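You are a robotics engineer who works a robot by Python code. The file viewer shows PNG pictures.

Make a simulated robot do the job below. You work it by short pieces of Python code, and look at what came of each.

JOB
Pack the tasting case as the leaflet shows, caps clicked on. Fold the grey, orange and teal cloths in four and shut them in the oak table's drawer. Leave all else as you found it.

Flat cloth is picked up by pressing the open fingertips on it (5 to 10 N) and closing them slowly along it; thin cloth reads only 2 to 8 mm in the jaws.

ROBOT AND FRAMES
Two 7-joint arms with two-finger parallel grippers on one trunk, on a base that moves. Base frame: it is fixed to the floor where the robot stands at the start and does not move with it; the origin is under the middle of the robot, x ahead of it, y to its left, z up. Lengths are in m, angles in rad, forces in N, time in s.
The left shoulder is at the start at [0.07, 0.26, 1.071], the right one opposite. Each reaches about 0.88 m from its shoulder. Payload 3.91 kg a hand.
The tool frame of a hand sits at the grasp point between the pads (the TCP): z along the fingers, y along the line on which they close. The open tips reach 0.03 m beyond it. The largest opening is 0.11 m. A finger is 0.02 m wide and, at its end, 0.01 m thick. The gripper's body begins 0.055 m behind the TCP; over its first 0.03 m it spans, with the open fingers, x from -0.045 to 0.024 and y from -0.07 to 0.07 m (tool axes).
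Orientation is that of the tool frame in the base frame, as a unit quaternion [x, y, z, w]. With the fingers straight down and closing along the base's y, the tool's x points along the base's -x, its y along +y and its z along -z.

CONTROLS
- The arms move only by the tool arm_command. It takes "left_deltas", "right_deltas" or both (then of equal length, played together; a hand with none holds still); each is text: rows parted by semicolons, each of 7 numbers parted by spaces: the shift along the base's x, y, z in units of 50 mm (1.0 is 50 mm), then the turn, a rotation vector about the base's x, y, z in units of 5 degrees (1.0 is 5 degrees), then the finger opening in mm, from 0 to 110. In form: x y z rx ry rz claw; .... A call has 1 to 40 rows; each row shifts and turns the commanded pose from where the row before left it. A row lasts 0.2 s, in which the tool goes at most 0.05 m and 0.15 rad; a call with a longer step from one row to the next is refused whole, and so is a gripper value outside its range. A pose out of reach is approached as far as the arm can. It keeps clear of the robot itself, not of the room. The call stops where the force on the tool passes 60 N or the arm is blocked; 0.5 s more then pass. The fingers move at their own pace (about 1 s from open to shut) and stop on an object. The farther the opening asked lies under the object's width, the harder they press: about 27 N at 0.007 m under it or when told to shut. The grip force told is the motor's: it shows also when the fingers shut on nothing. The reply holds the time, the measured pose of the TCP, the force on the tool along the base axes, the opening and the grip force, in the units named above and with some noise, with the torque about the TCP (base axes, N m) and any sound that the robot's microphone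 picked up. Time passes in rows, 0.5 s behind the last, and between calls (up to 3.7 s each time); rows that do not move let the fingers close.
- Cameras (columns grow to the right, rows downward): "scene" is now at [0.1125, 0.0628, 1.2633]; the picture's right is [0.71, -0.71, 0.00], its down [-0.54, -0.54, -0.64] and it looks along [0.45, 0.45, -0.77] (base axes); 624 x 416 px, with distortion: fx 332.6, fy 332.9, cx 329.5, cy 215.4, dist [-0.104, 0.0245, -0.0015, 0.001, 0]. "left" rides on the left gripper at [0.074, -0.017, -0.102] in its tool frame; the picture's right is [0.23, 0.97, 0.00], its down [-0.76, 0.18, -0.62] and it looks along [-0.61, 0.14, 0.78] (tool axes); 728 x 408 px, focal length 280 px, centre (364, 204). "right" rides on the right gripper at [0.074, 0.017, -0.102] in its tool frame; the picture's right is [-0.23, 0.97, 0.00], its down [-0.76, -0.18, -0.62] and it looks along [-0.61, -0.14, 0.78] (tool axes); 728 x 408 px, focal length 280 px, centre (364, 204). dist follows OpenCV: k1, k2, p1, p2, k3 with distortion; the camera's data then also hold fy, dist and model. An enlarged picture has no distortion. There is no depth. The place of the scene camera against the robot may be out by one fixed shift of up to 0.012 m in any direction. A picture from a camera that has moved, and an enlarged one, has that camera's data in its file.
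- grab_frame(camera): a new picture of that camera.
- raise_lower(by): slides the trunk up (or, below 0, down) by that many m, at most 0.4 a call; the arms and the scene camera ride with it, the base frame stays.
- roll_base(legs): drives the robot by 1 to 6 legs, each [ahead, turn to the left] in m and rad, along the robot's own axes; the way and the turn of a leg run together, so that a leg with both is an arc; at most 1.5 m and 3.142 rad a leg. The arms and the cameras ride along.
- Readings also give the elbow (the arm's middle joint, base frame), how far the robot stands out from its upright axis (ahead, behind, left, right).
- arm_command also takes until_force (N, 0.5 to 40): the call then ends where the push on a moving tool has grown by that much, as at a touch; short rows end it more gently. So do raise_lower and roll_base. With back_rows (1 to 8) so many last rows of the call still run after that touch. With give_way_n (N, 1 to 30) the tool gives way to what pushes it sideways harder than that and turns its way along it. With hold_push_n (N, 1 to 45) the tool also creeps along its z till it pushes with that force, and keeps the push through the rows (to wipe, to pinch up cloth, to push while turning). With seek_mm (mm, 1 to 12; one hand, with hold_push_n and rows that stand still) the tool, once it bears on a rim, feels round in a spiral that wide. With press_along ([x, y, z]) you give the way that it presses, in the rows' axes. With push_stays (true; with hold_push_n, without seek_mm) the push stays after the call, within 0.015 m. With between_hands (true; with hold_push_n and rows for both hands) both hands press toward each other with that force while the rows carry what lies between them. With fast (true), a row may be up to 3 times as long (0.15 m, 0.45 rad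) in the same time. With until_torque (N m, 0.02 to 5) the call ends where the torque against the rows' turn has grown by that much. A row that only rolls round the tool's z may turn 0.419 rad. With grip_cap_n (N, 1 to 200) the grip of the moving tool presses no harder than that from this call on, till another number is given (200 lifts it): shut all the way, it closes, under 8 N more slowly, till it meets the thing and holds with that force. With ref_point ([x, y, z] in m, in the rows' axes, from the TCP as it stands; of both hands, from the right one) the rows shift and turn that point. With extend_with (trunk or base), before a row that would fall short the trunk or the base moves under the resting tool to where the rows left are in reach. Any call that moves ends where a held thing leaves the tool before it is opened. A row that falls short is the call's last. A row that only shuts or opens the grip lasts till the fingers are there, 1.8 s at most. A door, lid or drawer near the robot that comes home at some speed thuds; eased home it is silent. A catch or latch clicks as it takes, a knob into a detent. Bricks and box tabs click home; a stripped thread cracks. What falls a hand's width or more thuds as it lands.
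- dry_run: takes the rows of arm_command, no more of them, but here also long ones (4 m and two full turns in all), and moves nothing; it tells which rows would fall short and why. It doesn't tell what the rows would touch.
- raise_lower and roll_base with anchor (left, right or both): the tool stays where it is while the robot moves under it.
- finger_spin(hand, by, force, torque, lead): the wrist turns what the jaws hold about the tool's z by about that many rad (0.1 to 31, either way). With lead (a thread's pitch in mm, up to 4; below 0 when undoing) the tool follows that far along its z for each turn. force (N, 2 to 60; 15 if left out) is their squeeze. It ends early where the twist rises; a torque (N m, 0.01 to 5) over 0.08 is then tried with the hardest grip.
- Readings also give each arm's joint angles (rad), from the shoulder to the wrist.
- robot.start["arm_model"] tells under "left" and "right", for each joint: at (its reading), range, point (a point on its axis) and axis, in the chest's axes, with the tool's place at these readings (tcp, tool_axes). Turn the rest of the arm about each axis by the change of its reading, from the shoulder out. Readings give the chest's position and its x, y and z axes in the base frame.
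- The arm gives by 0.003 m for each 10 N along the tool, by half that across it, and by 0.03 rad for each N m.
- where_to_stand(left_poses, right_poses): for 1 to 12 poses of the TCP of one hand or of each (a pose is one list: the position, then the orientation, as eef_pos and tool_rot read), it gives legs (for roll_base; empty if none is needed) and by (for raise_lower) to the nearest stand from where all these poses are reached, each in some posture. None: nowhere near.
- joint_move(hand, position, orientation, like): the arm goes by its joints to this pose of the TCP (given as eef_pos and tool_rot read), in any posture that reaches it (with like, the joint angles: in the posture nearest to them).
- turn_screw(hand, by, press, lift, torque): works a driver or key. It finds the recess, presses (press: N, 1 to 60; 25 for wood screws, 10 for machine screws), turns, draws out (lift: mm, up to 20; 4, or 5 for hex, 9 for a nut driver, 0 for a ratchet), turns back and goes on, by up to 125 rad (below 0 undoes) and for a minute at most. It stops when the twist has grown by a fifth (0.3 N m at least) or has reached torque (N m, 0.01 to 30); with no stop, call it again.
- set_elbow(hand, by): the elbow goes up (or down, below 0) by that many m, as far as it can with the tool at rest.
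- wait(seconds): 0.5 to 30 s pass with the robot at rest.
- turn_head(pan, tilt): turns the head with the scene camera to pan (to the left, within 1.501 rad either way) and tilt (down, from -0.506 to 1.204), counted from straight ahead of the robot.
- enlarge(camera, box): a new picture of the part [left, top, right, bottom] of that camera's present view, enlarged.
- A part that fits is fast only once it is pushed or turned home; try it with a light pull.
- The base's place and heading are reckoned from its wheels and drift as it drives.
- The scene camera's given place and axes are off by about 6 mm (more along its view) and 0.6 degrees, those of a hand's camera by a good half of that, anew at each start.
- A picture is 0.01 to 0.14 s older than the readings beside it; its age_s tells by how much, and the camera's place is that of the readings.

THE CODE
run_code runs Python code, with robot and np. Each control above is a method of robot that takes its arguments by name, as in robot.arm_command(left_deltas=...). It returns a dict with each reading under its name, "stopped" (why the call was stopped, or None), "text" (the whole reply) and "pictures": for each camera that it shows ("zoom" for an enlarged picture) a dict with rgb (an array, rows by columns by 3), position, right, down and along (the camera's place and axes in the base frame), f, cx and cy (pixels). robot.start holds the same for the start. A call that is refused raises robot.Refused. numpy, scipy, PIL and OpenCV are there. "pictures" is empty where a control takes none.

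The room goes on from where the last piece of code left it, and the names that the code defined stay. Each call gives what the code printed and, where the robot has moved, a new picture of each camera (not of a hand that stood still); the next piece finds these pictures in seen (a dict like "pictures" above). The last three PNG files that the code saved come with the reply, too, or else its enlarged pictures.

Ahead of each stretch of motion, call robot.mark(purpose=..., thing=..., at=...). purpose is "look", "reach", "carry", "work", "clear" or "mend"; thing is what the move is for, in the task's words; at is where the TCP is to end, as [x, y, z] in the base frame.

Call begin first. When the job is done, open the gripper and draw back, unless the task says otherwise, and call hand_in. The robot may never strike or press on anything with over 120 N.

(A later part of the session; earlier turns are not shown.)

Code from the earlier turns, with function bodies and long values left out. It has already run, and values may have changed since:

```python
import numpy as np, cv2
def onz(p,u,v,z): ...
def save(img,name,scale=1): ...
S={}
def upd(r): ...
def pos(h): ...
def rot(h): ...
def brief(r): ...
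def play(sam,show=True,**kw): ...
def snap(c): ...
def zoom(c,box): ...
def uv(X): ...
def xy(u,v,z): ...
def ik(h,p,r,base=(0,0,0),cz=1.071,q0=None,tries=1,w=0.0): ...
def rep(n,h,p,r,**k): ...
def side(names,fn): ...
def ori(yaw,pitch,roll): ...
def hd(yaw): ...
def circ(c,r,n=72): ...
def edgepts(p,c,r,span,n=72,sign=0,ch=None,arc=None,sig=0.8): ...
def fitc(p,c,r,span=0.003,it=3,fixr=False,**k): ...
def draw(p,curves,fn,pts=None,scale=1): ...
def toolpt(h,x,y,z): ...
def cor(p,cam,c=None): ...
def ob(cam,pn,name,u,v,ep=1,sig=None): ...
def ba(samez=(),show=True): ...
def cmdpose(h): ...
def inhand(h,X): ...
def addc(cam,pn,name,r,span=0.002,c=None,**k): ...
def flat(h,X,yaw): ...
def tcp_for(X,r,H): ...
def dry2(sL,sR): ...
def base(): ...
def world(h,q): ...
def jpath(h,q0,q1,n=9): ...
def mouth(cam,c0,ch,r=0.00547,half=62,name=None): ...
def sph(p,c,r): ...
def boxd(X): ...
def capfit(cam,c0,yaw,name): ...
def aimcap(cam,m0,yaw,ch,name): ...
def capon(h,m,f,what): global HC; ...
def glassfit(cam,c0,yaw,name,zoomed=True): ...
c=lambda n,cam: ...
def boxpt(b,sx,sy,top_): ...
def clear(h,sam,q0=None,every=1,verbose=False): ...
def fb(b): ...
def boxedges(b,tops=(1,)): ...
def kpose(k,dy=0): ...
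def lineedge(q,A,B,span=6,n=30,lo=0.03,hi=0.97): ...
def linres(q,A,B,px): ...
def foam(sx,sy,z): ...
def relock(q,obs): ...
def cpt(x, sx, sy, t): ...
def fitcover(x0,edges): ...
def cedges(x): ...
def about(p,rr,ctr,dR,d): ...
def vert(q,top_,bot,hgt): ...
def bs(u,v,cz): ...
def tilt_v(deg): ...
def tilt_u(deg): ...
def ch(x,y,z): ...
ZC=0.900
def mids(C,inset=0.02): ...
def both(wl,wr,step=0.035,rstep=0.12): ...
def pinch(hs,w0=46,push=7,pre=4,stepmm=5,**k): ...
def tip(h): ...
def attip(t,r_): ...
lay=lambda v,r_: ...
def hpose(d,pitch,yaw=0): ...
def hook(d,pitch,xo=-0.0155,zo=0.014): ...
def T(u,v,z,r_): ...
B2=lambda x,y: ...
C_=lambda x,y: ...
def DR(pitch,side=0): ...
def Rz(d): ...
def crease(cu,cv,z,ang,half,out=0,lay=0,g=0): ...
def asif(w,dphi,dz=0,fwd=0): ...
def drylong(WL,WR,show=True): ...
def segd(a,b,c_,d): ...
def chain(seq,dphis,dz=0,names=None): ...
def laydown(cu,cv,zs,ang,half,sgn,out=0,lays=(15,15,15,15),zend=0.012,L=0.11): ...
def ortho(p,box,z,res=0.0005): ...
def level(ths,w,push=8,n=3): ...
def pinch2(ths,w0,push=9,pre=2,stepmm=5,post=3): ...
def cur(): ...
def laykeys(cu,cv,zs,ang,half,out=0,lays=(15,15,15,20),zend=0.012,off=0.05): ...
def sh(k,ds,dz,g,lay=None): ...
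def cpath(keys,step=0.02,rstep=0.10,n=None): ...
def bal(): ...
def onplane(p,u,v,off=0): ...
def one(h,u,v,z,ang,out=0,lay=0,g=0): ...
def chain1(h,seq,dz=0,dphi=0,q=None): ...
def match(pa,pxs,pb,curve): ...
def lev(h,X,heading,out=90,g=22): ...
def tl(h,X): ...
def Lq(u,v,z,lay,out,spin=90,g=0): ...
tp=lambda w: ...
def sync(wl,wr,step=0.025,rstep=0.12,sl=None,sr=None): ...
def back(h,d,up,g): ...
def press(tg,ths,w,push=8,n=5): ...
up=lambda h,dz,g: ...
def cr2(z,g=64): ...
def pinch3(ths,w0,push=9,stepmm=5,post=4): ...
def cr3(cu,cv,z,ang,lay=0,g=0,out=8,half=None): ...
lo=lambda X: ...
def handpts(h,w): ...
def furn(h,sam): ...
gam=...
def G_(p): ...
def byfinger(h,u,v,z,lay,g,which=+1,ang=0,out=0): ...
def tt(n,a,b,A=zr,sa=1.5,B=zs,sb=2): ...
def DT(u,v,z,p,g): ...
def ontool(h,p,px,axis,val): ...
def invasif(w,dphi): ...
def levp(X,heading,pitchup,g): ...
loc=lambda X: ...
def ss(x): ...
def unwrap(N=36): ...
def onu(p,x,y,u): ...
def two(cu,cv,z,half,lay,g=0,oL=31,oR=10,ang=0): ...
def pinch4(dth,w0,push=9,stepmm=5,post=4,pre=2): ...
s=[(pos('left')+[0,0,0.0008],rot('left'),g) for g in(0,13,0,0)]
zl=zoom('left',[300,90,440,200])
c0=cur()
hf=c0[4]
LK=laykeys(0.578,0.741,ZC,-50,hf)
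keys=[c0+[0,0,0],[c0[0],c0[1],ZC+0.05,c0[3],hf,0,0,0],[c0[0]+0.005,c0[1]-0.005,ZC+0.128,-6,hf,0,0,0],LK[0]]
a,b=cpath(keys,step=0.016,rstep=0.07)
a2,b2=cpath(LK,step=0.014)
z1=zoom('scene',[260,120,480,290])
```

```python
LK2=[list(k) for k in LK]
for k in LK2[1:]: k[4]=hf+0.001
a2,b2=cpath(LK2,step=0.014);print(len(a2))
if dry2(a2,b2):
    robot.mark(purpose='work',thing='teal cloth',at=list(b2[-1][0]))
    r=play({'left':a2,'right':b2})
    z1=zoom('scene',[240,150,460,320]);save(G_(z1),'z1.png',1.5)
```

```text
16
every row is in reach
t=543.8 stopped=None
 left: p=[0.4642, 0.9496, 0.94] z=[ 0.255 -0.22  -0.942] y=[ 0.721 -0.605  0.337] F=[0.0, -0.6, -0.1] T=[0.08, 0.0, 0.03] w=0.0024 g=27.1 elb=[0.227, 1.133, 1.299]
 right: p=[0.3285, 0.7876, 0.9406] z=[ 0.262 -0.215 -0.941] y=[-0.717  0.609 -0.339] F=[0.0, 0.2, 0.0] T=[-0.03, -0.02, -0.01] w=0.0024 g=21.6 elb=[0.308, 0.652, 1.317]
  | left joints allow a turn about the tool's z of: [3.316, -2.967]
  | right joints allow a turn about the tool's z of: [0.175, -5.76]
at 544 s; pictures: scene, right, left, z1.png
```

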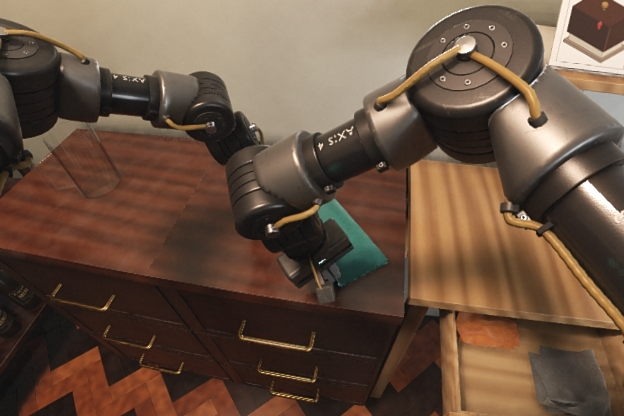

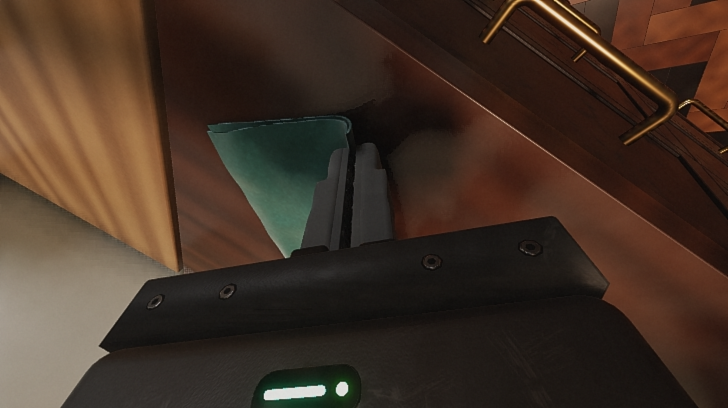

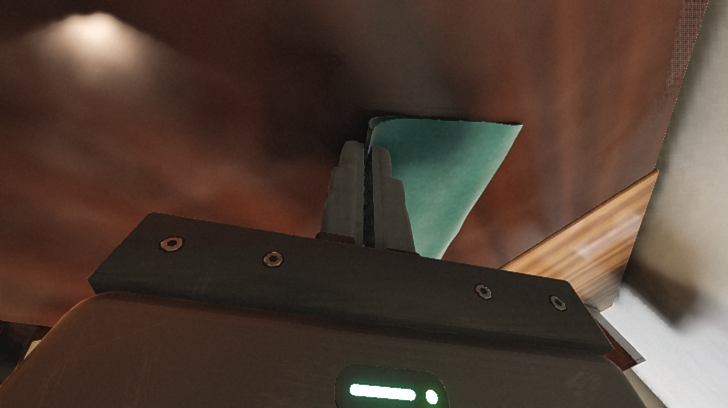

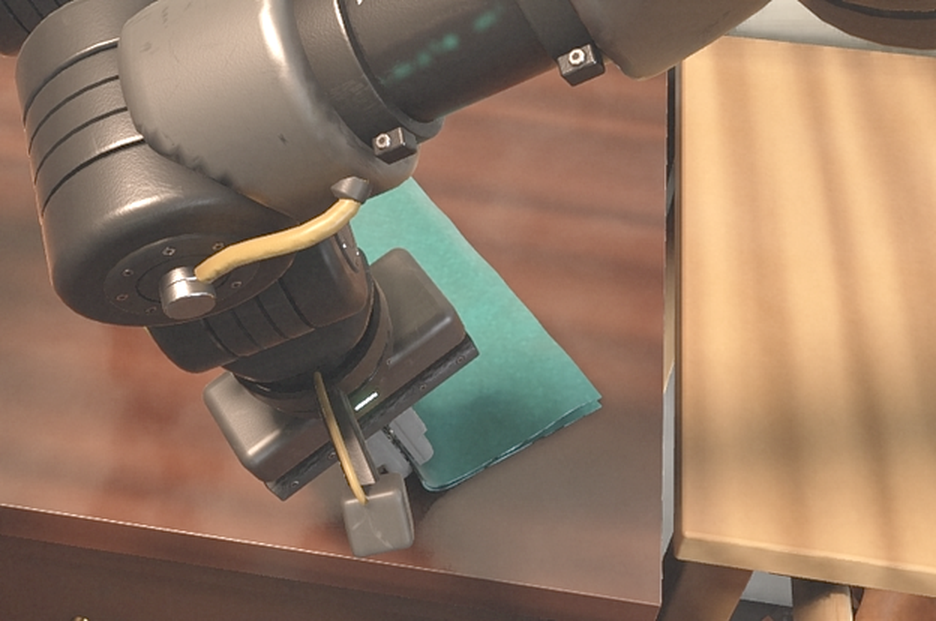

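```python
k0=list(LK2[-1]);k0[7]=22
keys=[k0,sh(k0,0.014,0.010,22),sh(k0,0.02,0.045,30,12),[0.562,0.76,ZC+0.07,-15,0.09,4,0,48],[0.578,0.741,ZC+0.055,40,0.043,8,0,64]]
a,b=cpath(keys,step=0.016,rstep=0.09);s0=crease(*k0);a=[s0[0]]*2+a;b=[s0[1]]*2+b;print(len(a))
print(min(np.linalg.norm(handpts('left',x)[:,None]-handpts('right',y)[None],axis=2).min() for x,y in zip(a,b)))
chain(list(zip(a,b))[::4]+[(a[-1],b[-1])],[0]*30)
ok=dry2(a,b)
```

```text
26
0.02053771266066425
0 L err 0.00 m 0.42 [ 1.74  0.47 -2.14  1.58 -0.73  0.07  0.23] | R err 0.00 m 0.00 [ 1.76 -0.4  -2.06  1.52 -1.35  0.08  2.79] | arms 0.211
1 L err 0.00 m 0.44 [ 1.81  0.48 -2.13  1.62 -0.84  0.13  0.26] | R err 0.00 m 0.03 [ 1.83 -0.37 -1.98  1.57 -1.34  0.15  2.81] | arms 0.211
2 L err 0.00 m 0.43 [ 1.86  0.35 -2.13  1.5  -1.03  0.28  0.41] | R err 0.00 m 0.23 [ 1.85 -0.17 -1.94  1.66 -1.21  0.17  2.58] | arms 0.211
3 L err 0.00 m 0.33 [ 1.84  0.33 -2.06  1.49 -1.14  0.33  0.81] | R err 0.00 m 0.38 [ 1.87 -0.02 -2.03  1.58 -1.05  0.27  1.97] | arms 0.205
4 L err 0.00 m 0.32 [ 1.82  0.37 -1.99  1.61 -1.15  0.25  1.23] | R err 0.00 m 0.37 [ 1.88 -0.03 -2.12  1.42 -0.96  0.39  1.53] | arms 0.190
5 L err 0.00 m 0.32 [ 1.78  0.36 -1.92  1.7  -1.15  0.15  1.66] | R err 0.00 m 0.29 [ 1.87 -0.11 -2.23  1.23 -0.87  0.56  1.14] | arms 0.166
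6 L err 0.00 m 0.30 [ 1.75  0.31 -1.89  1.72 -1.16  0.07  2.05] | R err 0.00 m 0.18 [ 1.85 -0.22 -2.35  1.06 -0.79  0.72  0.83] | arms 0.135
7 L err 0.00 m 0.31 [ 1.75  0.3  -1.9   1.72 -1.15  0.06  2.09] | R err 0.00 m 0.17 [ 1.84 -0.23 -2.34  1.04 -0.8   0.73  0.78] | arms 0.132
every row is in reach
at 544 s; pictures: scene
```

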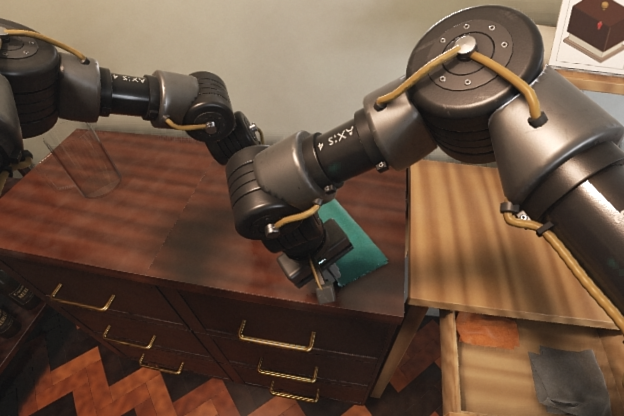

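```python
robot.mark(purpose='clear',thing='teal cloth',at=list(b[9][0]))
r=play({'left':a,'right':b})
pl=snap('left');pr=snap('right');z1=zoom('scene',[240,150,460,320])
bb=(0.42,0.74,0.58,0.90)
save(np.hstack([ortho(G_(cor(p,n)),bb,ZC+0.004,0.0006) for p,n in((z1,'scene'),(pl,'left'),(pr,'right'))]),'oo.png')
```

```text
t=549.5 stopped=None
 left: p=[0.4053, 0.8597, 0.985] z=[ 0.108 -0.089 -0.99 ] y=[0.649 0.761 0.002] F=[0.1, -0.4, -0.3] T=[0.04, 0.01, 0.0] w=0.0632 g=0.0 elb=[0.257, 1.076, 1.311]
 right: p=[0.4776, 0.7986, 0.9845] z=[-0.105  0.09  -0.99 ] y=[-0.648 -0.762 -0.   ] F=[-0.2, -0.1, -0.6] T=[0.03, -0.02, -0.01] w=0.0637 g=0.1 elb=[0.352, 0.583, 1.324]
  | left joints allow a turn about the tool's z of: [5.236, -0.873]
  | right joints allow a turn about the tool's z of: [2.618, -4.014]
at 550 s; pictures: scene, right, left, oo.png
```

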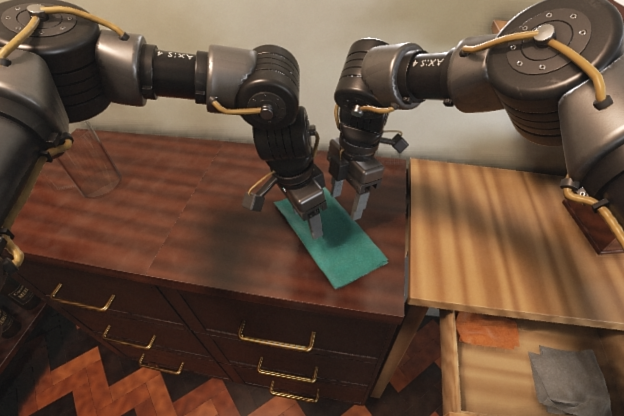

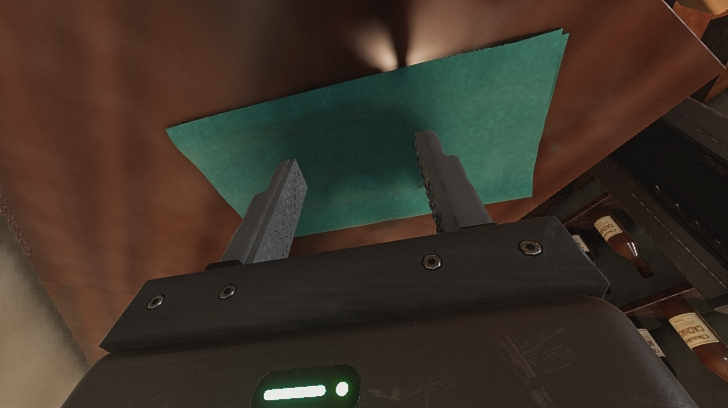

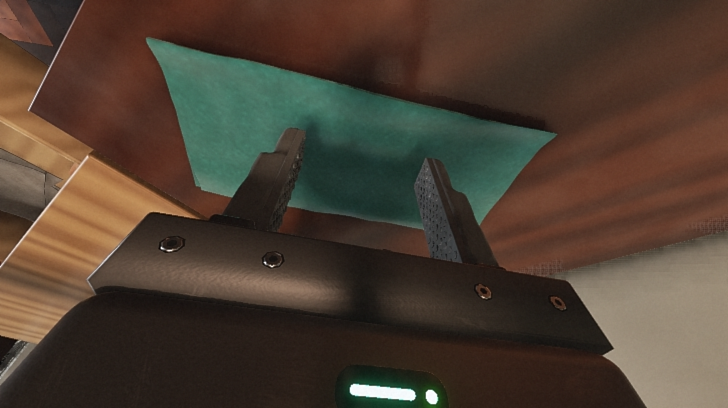

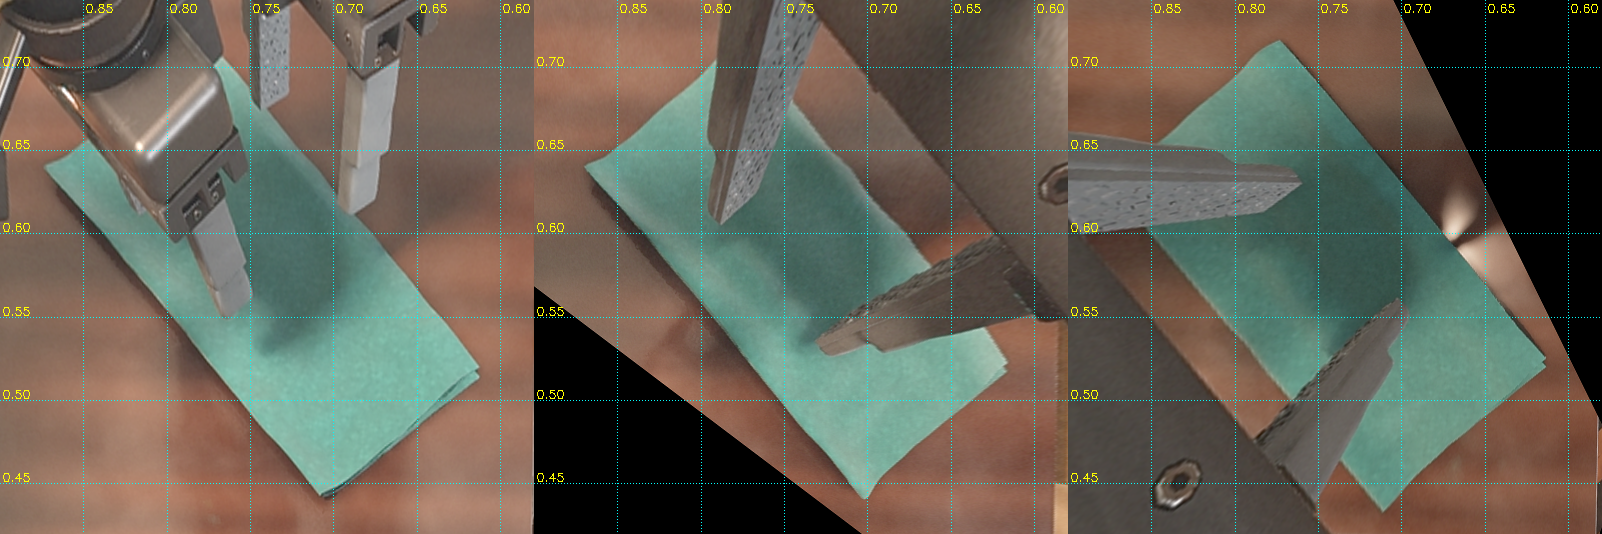

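```python
e_=np.array([np.cos(np.radians(40)),np.sin(np.radians(40))]);d_=np.array([-e_[1],e_[0]]);C0=np.array([0.578,0.741])
def ab(X): x=uv(X)[:2]-C0;return np.array([x@e_,x@d_]).round(4)
cl,cr_=cor(pl,'left'),cor(pr,'right')
for n,p,q,z in(('L near',cl,(146,38),0.004),('L far',cl,(557,134),0.004),('L mid',cl,(355,85),0.006),('L sees R near top',cl,(196,186),0.004),('R far',cr_,(166,129),0.003),('R near top',cr_,(562,28),0.004),('R near bottom',cr_,(569,33),0.002),('R mid',cr_,(370,75),0.004),('R sees L near',cr_,(532,197),0.004)): print(n,ab(onz(p,*q,ZC+z)))
zr1=zoom('right',[140,60,300,170]);zr2=zoom('right',[440,10,600,120]);zr3=zoom('right',[290,30,450,120]);zl1=zoom('left',[270,40,430,130])
save(np.vstack([np.hstack([gam(zr1),gam(zr2)]),np.hstack([gam(zr3),gam(zl1)])]),'h.png')
```

```text
L near [-0.13    0.0582]
L far [0.1309 0.0588]
L mid [-0.0106  0.0604]
L sees R near top [-0.126  -0.0568]
R far [ 0.1268 -0.0635]
R near top [-0.122  -0.0639]
R near bottom [-0.1277 -0.0595]
R mid [-0.0158 -0.065 ]
R sees L near [-0.1309  0.0716]
at 550 s; pictures: h.png
```

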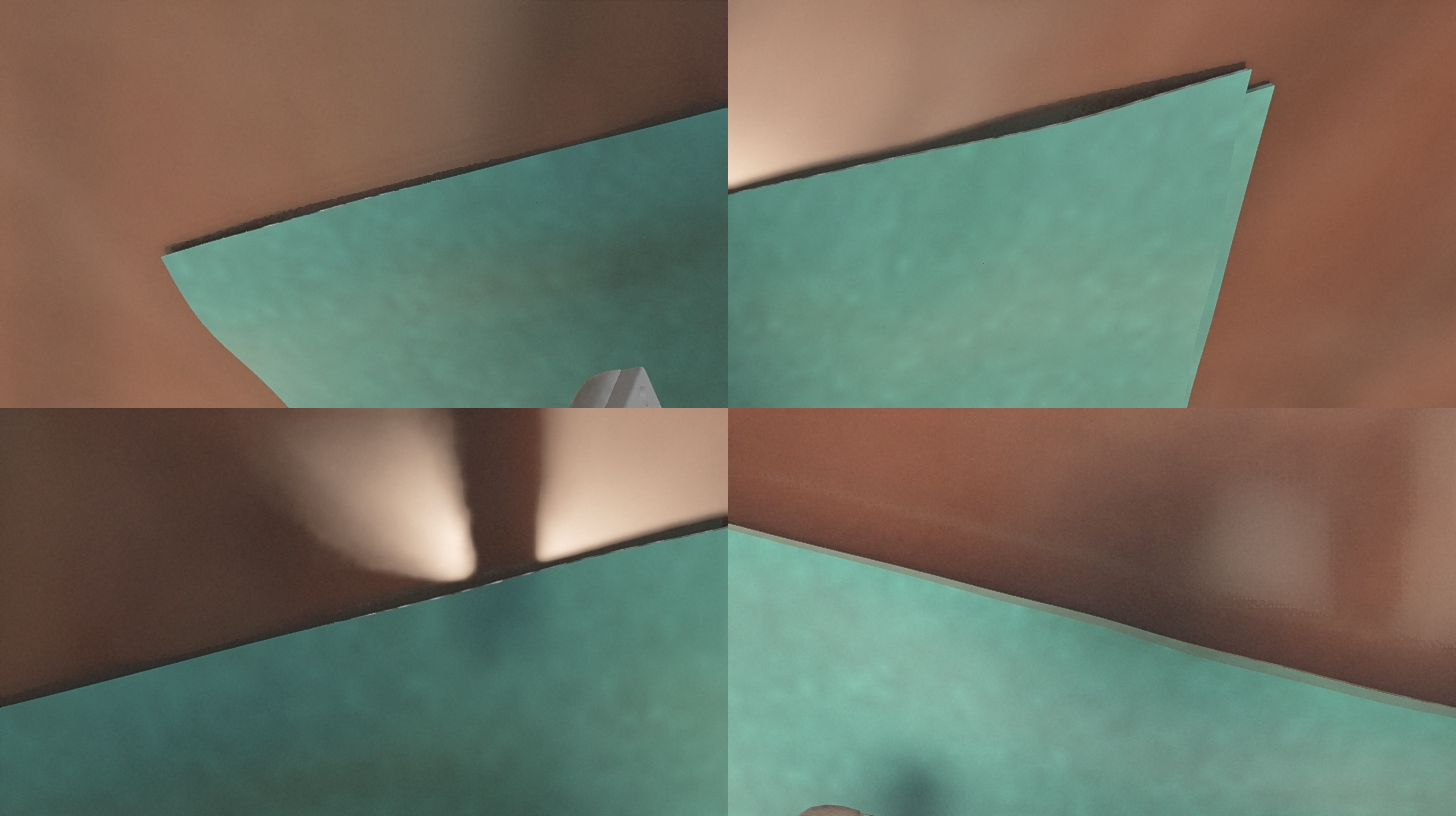

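```python
cc=C0+0.006*e_+0.0*d_
hf2=0.040
L_,R_=crease(cc[0],cc[1],ZC+0.005,40,hf2,8,0,64);tg={'left':L_,'right':R_}
a,b=sync([L_],[R_],step=0.014)
robot.mark(purpose='reach',thing='teal cloth',at=list(R_[0]))
Ta={h:np.array(S[h+'_ft_torque']) for h in tg}
play({'left':a,'right':b})
T0={h:(Ta[h]+np.array(S[h+'_ft_torque']))/2 for h in tg}
press(tg,{'left':0.004,'right':0.003},64,push=8,n=5)
```

```text
t=551.1 stopped=None
 left: p=[0.4118, 0.8623, 0.9344] z=[ 0.106 -0.088 -0.99 ] y=[0.644 0.765 0.001] F=[0.0, -0.8, -0.1] T=[0.1, -0.01, 0.01] w=0.0632 g=0.1 elb=[0.2629, 1.072, 1.275]
 right: p=[0.4792, 0.8055, 0.9342] z=[-0.105  0.09  -0.99 ] y=[-0.649 -0.761 -0.   ] F=[-0.2, -0.2, 0.4] T=[0.06, -0.06, -0.02] w=0.0637 g=0.0 elb=[0.351, 0.597, 1.277]
  | left joints allow a turn about the tool's z of: [3.142, -1.047]
  | right joints allow a turn about the tool's z of: [2.618, -3.142]
left F [0.8 0.4 7.8] T about crease 0.015 centre of pressure (far +) -0.005 tip [0.5566 0.7751 0.9032] y.z -0.0026
right F [ 0.2 -1.2  7.8] T about crease 0.116 centre of pressure (far +) -0.0118 tip [0.6081 0.7145 0.9037] y.z -0.0019
at 552 s; pictures: scene, right, left
```

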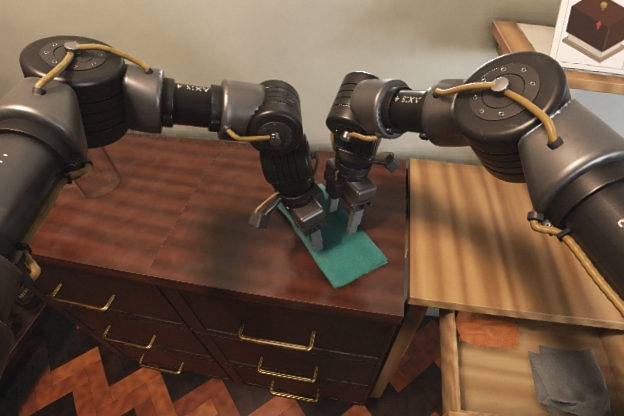

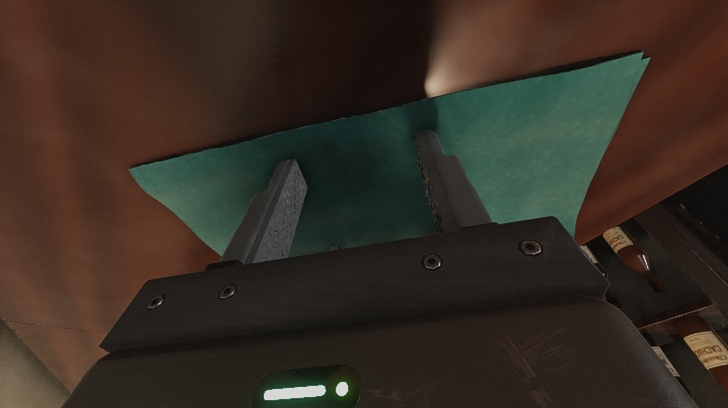

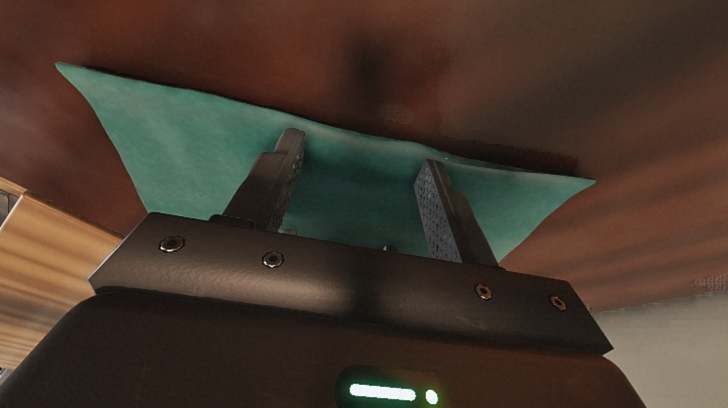

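```python
robot.mark(purpose='work',thing='teal cloth',at=list(pos('right')))
r=pinch4({'left':0.001,'right':0.002},64,push=8.5,post=0,pre=1)
pl=snap('left');pr=snap('right')
zl=zoom('left',[280,70,460,200]);zr=zoom('right',[260,70,440,200])
save(np.hstack([gam(zl),gam(zr)]),'h.png')
cl,cr_=cor(pl,'left'),cor(pr,'right')
```

```text
t=557.3 stopped=None
 left: p=[0.4119, 0.8611, 0.9328] z=[ 0.101 -0.088 -0.991] y=[ 0.649  0.761 -0.001] F=[0.1, -1.3, 7.7] T=[0.01, 0.0, 0.0] w=0.0135 g=1.3 elb=[0.263, 1.071, 1.272]
 right: p=[0.4782, 0.8057, 0.9334] z=[-0.108  0.088 -0.99 ] y=[-0.641 -0.768  0.002] F=[-0.2, 0.2, 8.7] T=[-0.01, -0.06, -0.01] w=0.013 g=2.9 elb=[0.35, 0.6, 1.274]
  | left joints allow a turn about the tool's z of: [3.142, -1.047]
  | right joints allow a turn about the tool's z of: [2.618, -2.967]
at 557 s; pictures: scene, right, left, h.png
```

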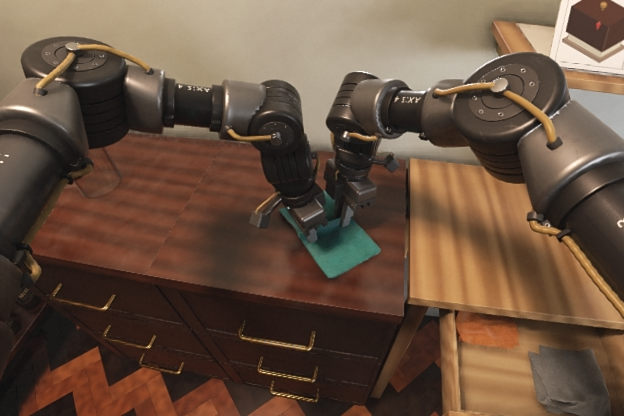

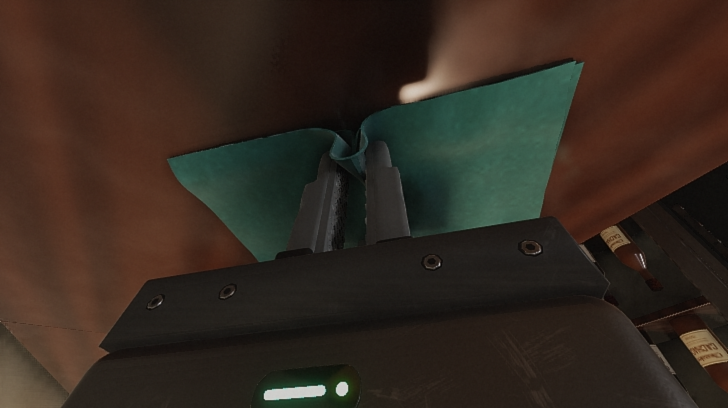

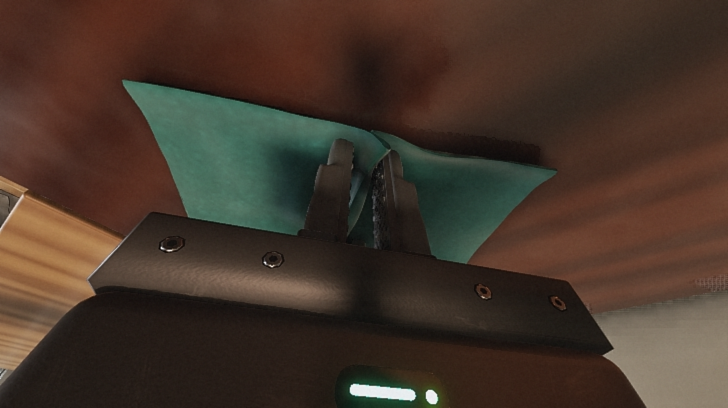

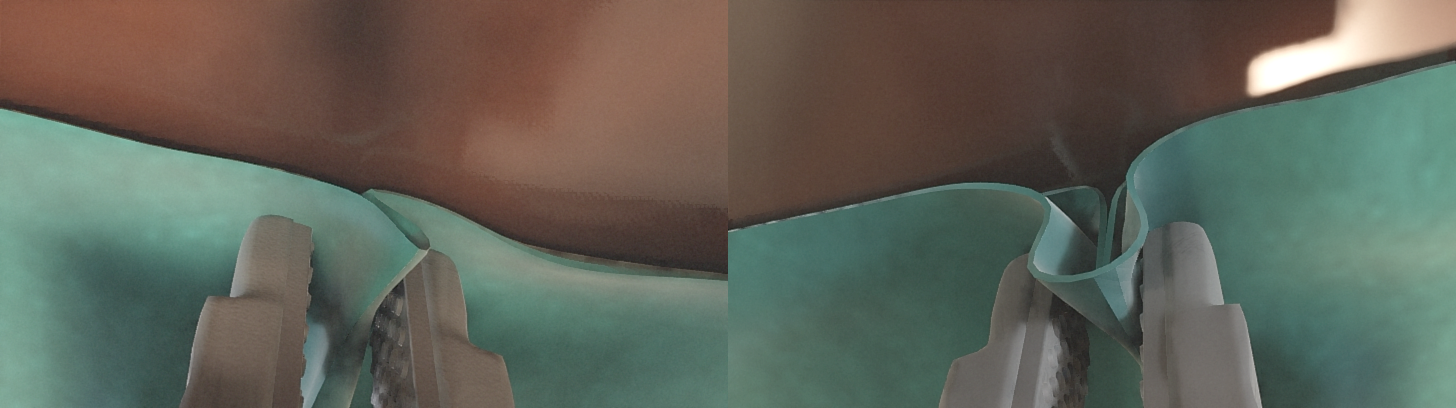

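```python
robot.mark(purpose='work',thing='teal cloth',at=list(pos('right')))
sam={h:[(pos(h)+[0,0,0.0006],rot(h),g) for g in(14,0,0)] for h in('left','right')}
r=play(sam,hold_push_n=3)
pl=snap('left');pr=snap('right')
zl=zoom('left',[280,70,460,200]);zr=zoom('right',[260,70,440,200])
save(np.hstack([gam(zl),gam(zr)]),'h.png')
cl,cr_=cor(pl,'left'),cor(pr,'right')
```

```text
t=562.9 stopped=None
 left: p=[0.4121, 0.8613, 0.9332] z=[ 0.109 -0.096 -0.989] y=[ 0.652  0.758 -0.001] F=[1.0, -2.1, 3.3] T=[0.04, -0.01, 0.0] w=0.0041 g=27.6 elb=[0.262, 1.073, 1.272]
 right: p=[0.4782, 0.8065, 0.9337] z=[-0.109  0.091 -0.99 ] y=[-0.641 -0.768  0.001] F=[-2.4, 1.3, 3.4] T=[0.03, 0.02, -0.02] w=0.0046 g=7.9 elb=[0.35, 0.6, 1.275]
  | left joints allow a turn about the tool's z of: [3.142, -1.047]
  | right joints allow a turn about the tool's z of: [2.618, -2.967]
at 563 s; pictures: scene, right, left, h.png
```

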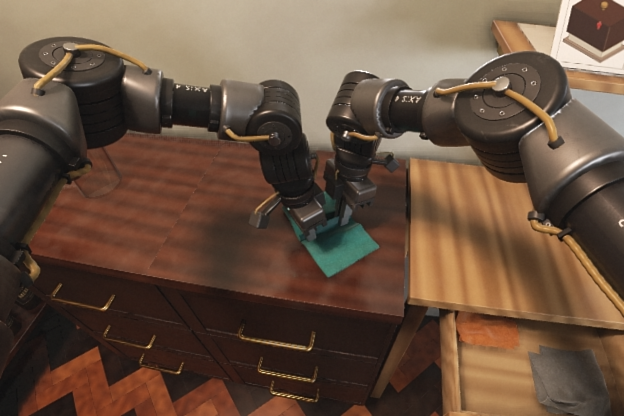

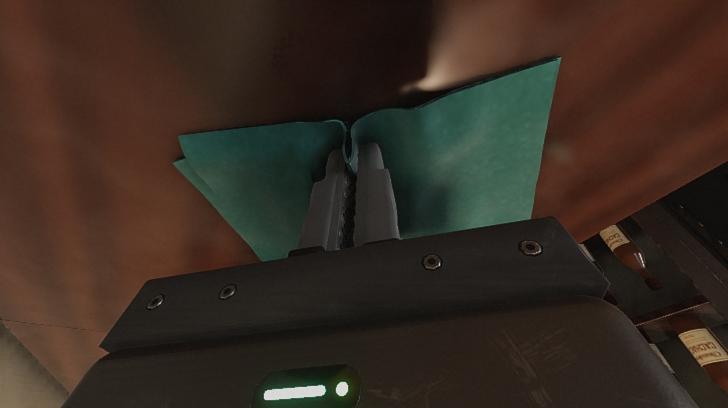

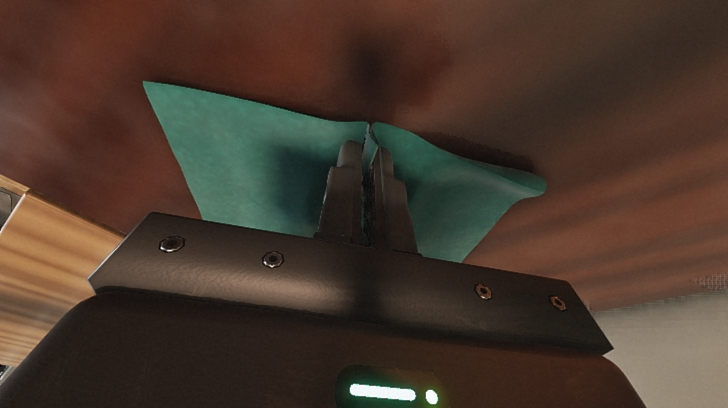

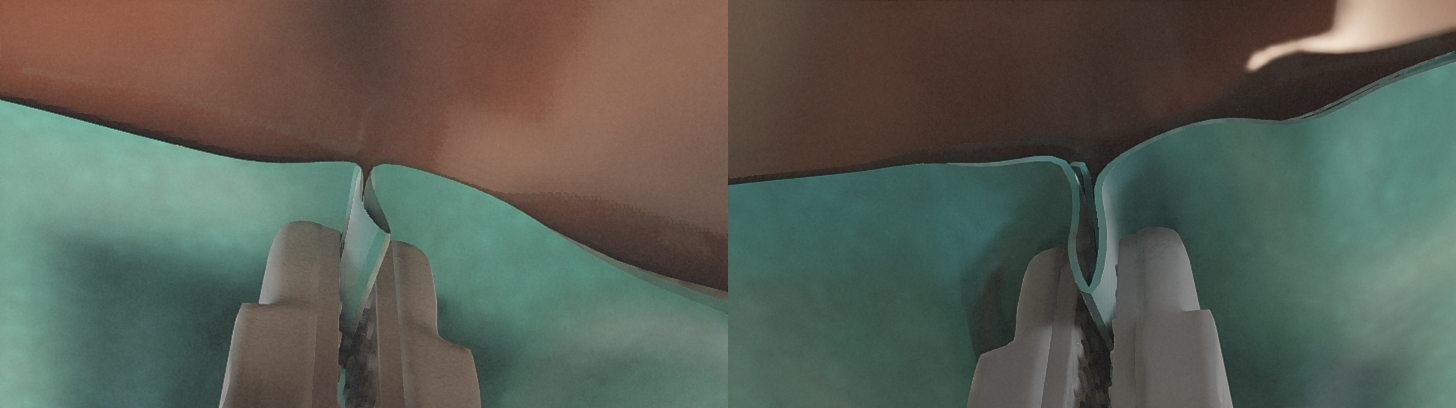

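```python
z1=zoom('scene',[260,180,420,300])
bb=(0.44,0.72,0.60,0.88)
save(np.hstack([ortho(G_(cor(p,n)),bb,ZC+0.004,0.0005) for p,n in((z1,'scene'),(pl,'left'),(pr,'right'))]),'oo.png')
for n,p,q,z in(('L near',cl,(142,81),0.004),('L far',cl,(547,187),0.006),('R far top',cr_,(178,136),0.005),('R far bot',cr_,(173,163),0.002),('R near',cr_,(561,57),0.003)): print(n,ab(onz(p,*q,ZC+z)))
print(ab(tip('left')),ab(tip('right')))
zl=zoom('left',[380,100,580,260]);zr=zoom('right',[150,100,350,260])
save(np.hstack([gam(zl),gam(zr)]),'h.png')
```

```text
L near [-0.0977  0.0578]
L far [0.1081 0.0477]
R far top [ 0.0841 -0.0745]
R far bot [ 0.1006 -0.0595]
R near [-0.0892 -0.0688]
[0.0051 0.0391] [ 0.0058 -0.0381]
at 563 s; pictures: oo.png, h.png
```

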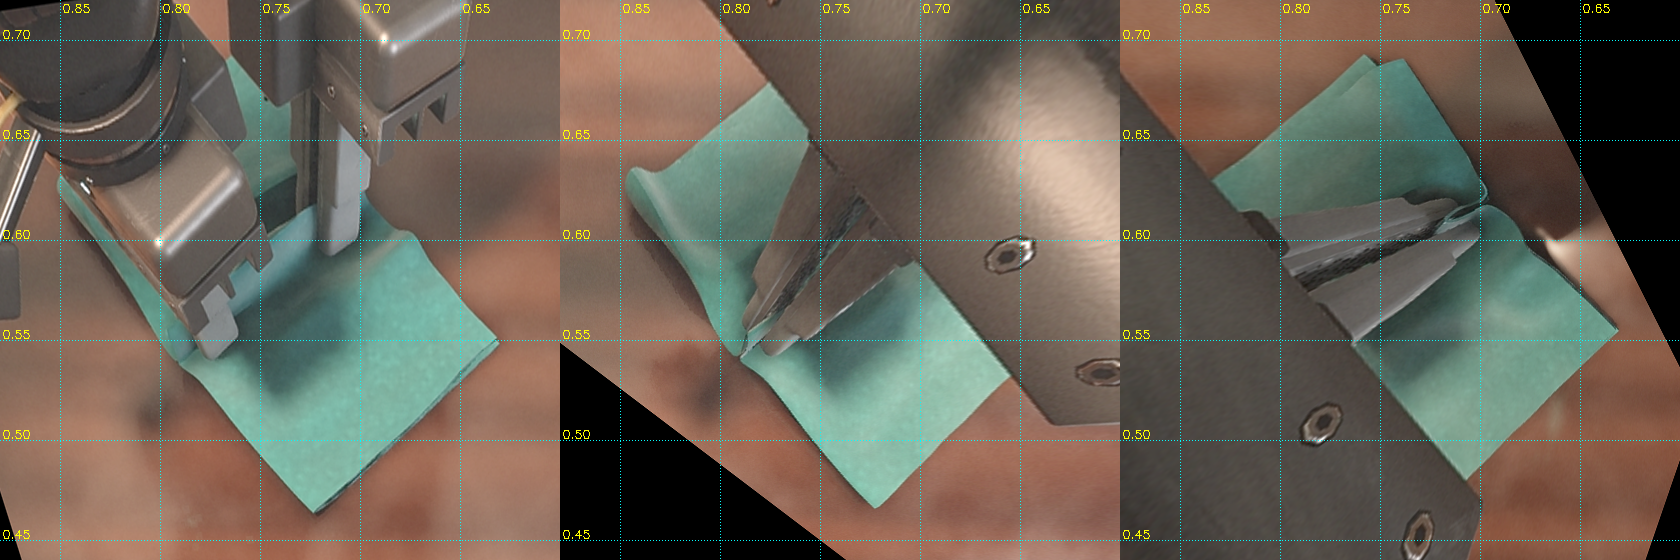

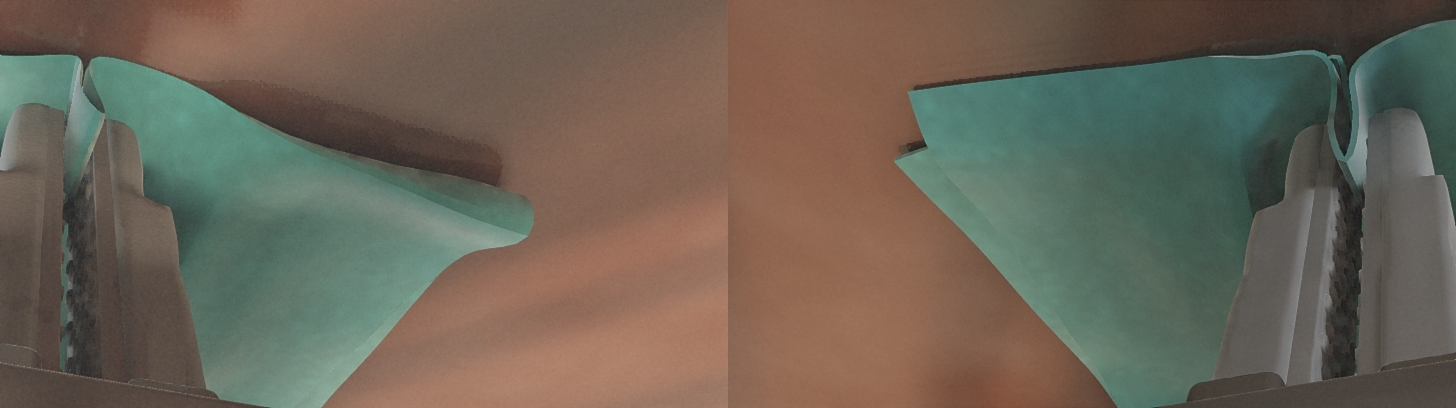

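```python
c0=cur();print(np.round(c0,4));hf2=0.039
k=[c0[0],c0[1],ZC+0.045,40,hf2,8,0,0]
L_,R_=crease(*k)
a,b=sync([L_],[R_],step=0.012)
robot.mark(purpose='work',thing='teal cloth',at=list(R_[0]))
play({'left':a,'right':b})
zl=zoom('left',[250,30,490,200]);zr=zoom('right',[240,30,480,200])
save(np.hstack([gam(zl),gam(zr)]),'h.png')
```

```text
[ 0.5819  0.7449  0.9038 40.5298  0.0386]
t=564.4 stopped=None
 left: p=[0.413, 0.8627, 0.9718] z=[ 0.097 -0.089 -0.991] y=[ 0.644  0.765 -0.005] F=[0.6, -0.7, -0.4] T=[0.05, 0.0, 0.0] w=0.0038 g=26.3 elb=[0.26, 1.074, 1.297]
 right: p=[0.4791, 0.8057, 0.9726] z=[-0.109  0.091 -0.99 ] y=[-0.648 -0.762  0.001] F=[-0.8, 0.0, -0.6] T=[0.06, -0.04, -0.02] w=0.0043 g=7.6 elb=[0.351, 0.593, 1.303]
  | left joints allow a turn about the tool's z of: [3.142, -1.047]
  | right joints allow a turn about the tool's z of: [2.618, -3.142]
at 565 s; pictures: scene, right, left, h.png
```

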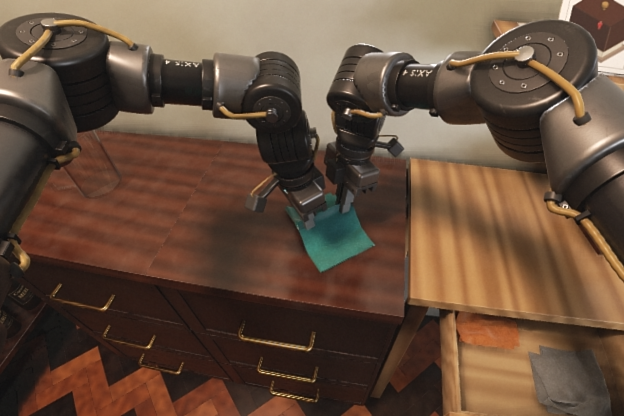

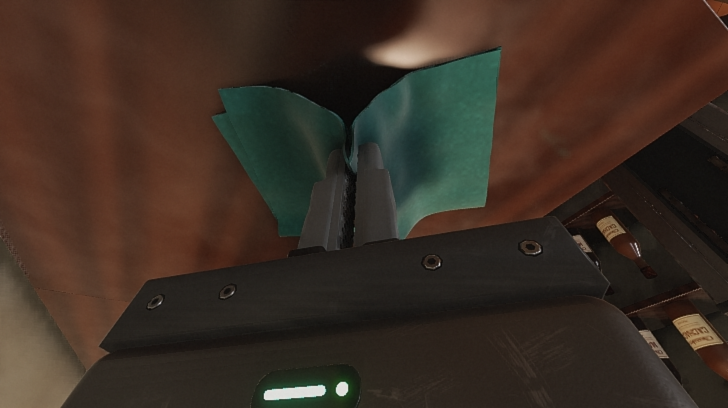

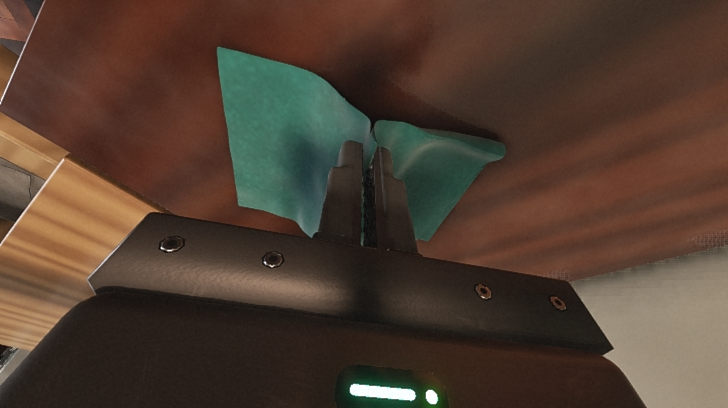

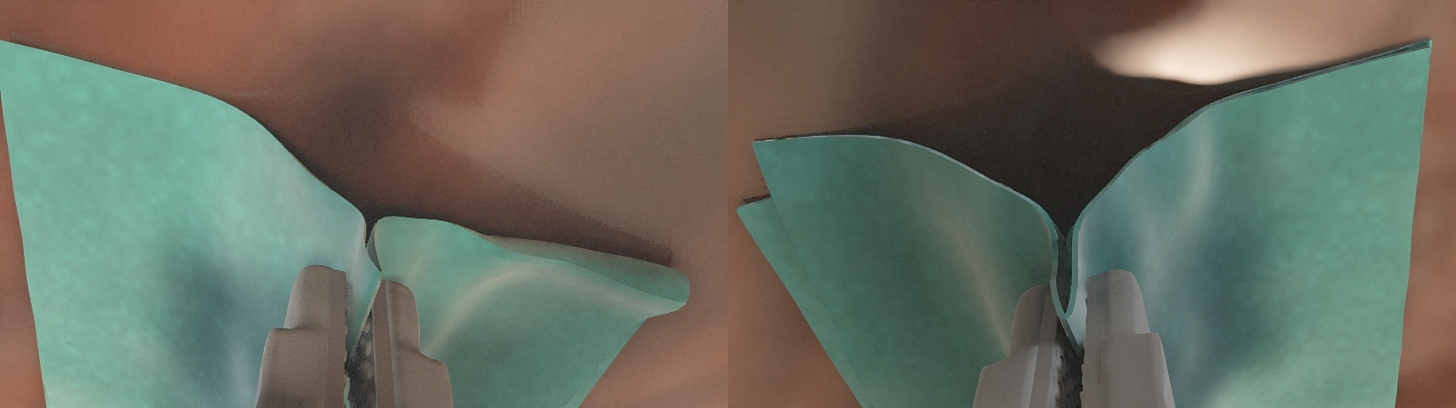

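```python
c0=cur()
keys=[[c0[0],c0[1],c0[2],40,hf2,8,0,0],[c0[0]-0.002,c0[1],ZC+0.125,40,hf2,8,0,0],[0.55,0.728,1.052,39,hf2,8,0,0],[0.478,0.690,1.06,37,hf2,8,0,0]]
a,b=cpath(keys,step=0.016);print(len(a))
x,y,hh=S['robot x, y, heading'];B=np.array([x,y,0])
aft=lambda X,d:Rz(d).apply(X-B)+B
print(uv(aft(xy(0.478,0.690,1.06),-np.degrees(0.663))))
if dry2(a,b):
    robot.mark(purpose='carry',thing='teal cloth',at=list(b[-1][0]))
    play({'left':a,'right':b})
    zl=zoom('left',[250,0,490,200]);zr=zoom('right',[240,0,480,200])
    save(np.hstack([gam(zl),gam(zr)]),'h.png')
    print(S['stands out'] if 'stands out' in S else [k for k in S])
```

```text
16
[0.3985 0.3971 1.06  ]
every row is in reach
t=568.4 stopped=None
 left: p=[0.3206, 0.7919, 1.09] z=[ 0.098 -0.094 -0.991] y=[ 0.684  0.729 -0.002] F=[0.3, -0.6, -0.8] T=[0.06, -0.02, 0.01] w=0.0038 g=27.7 elb=[0.244, 1.045, 1.397]
 right: p=[0.3837, 0.7325, 1.0899] z=[-0.097  0.092 -0.991] y=[-0.687 -0.726 -0.001] F=[-0.3, 0.1, -0.4] T=[0.05, 0.0, -0.01] w=0.0043 g=8.2 elb=[0.364, 0.472, 1.405]
  | left joints allow a turn about the tool's z of: [2.967, -0.524]
  | right joints allow a turn about the tool's z of: [2.094, -3.142]
[0.56, 0.28, 0.38, 0.33]
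at 569 s; pictures: scene, right, left, h.png
```

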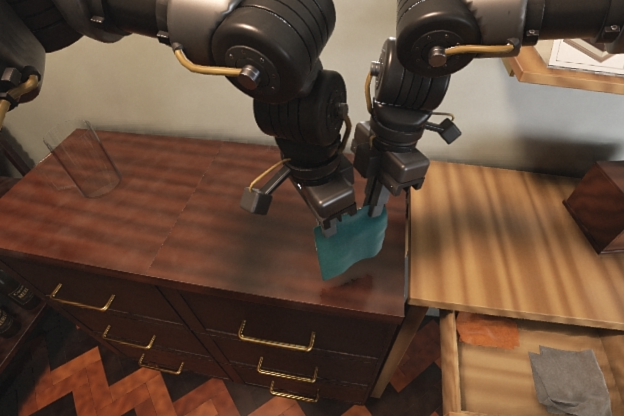

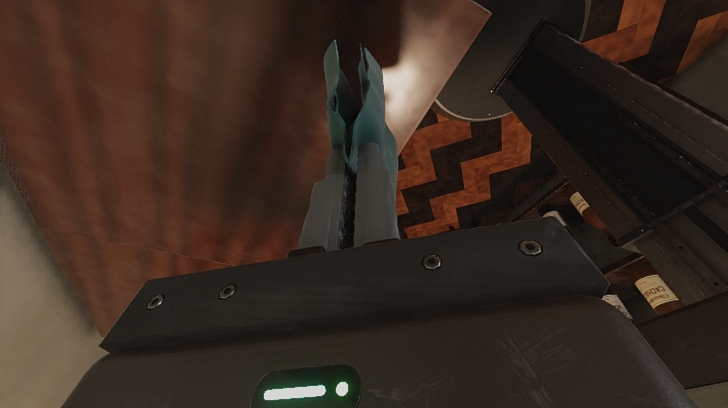

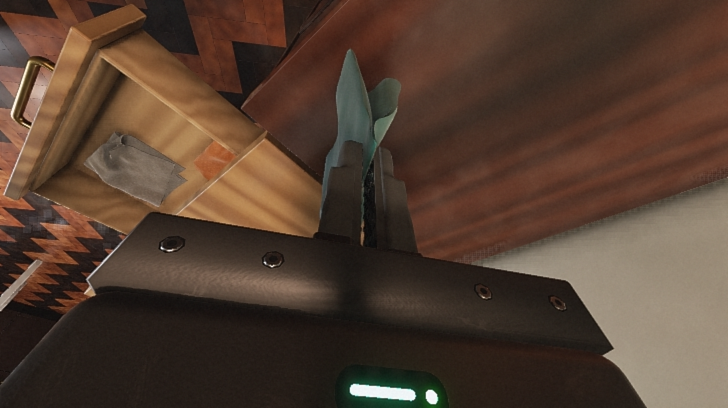

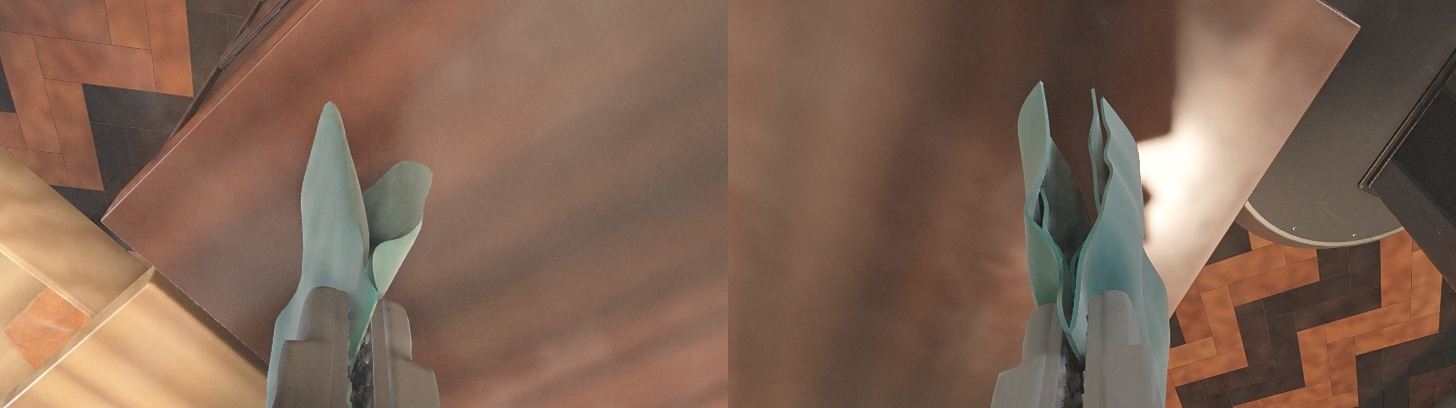

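```python
robot.mark(purpose='carry',thing='teal cloth',at=list(aft(pos('right'),-np.degrees(0.663))))
r=upd(robot.roll_base(legs=[[0,-0.663]]));brief(r);print(S['robot x, y, heading'],np.round(cur(),4))
pl=snap('left');pr=snap('right');ps=snap('scene')
```

```text
t=571.6 stopped=None
 left: p=[0.3175, 0.5059, 1.0895] z=[ 0.026 -0.135 -0.99 ] y=[0.988 0.156 0.005] F=[-0.4, -0.5, -0.7] T=[0.03, -0.07, 0.05] w=0.0038 g=27.6 elb=[0.411, 0.753, 1.397]
 right: p=[0.3316, 0.4204, 1.0892] z=[-0.022  0.134 -0.991] y=[-0.987 -0.158  0.   ] F=[-0.4, 0.0, -0.4] T=[0.05, -0.05, 0.0] w=0.0043 g=8.1 elb=[0.158, 0.226, 1.404]
[-0.1008, 0.6483, -0.451] [ 0.3994  0.4004  1.0596 -0.6163  0.0392]
at 572 s; pictures: scene, right, left
```

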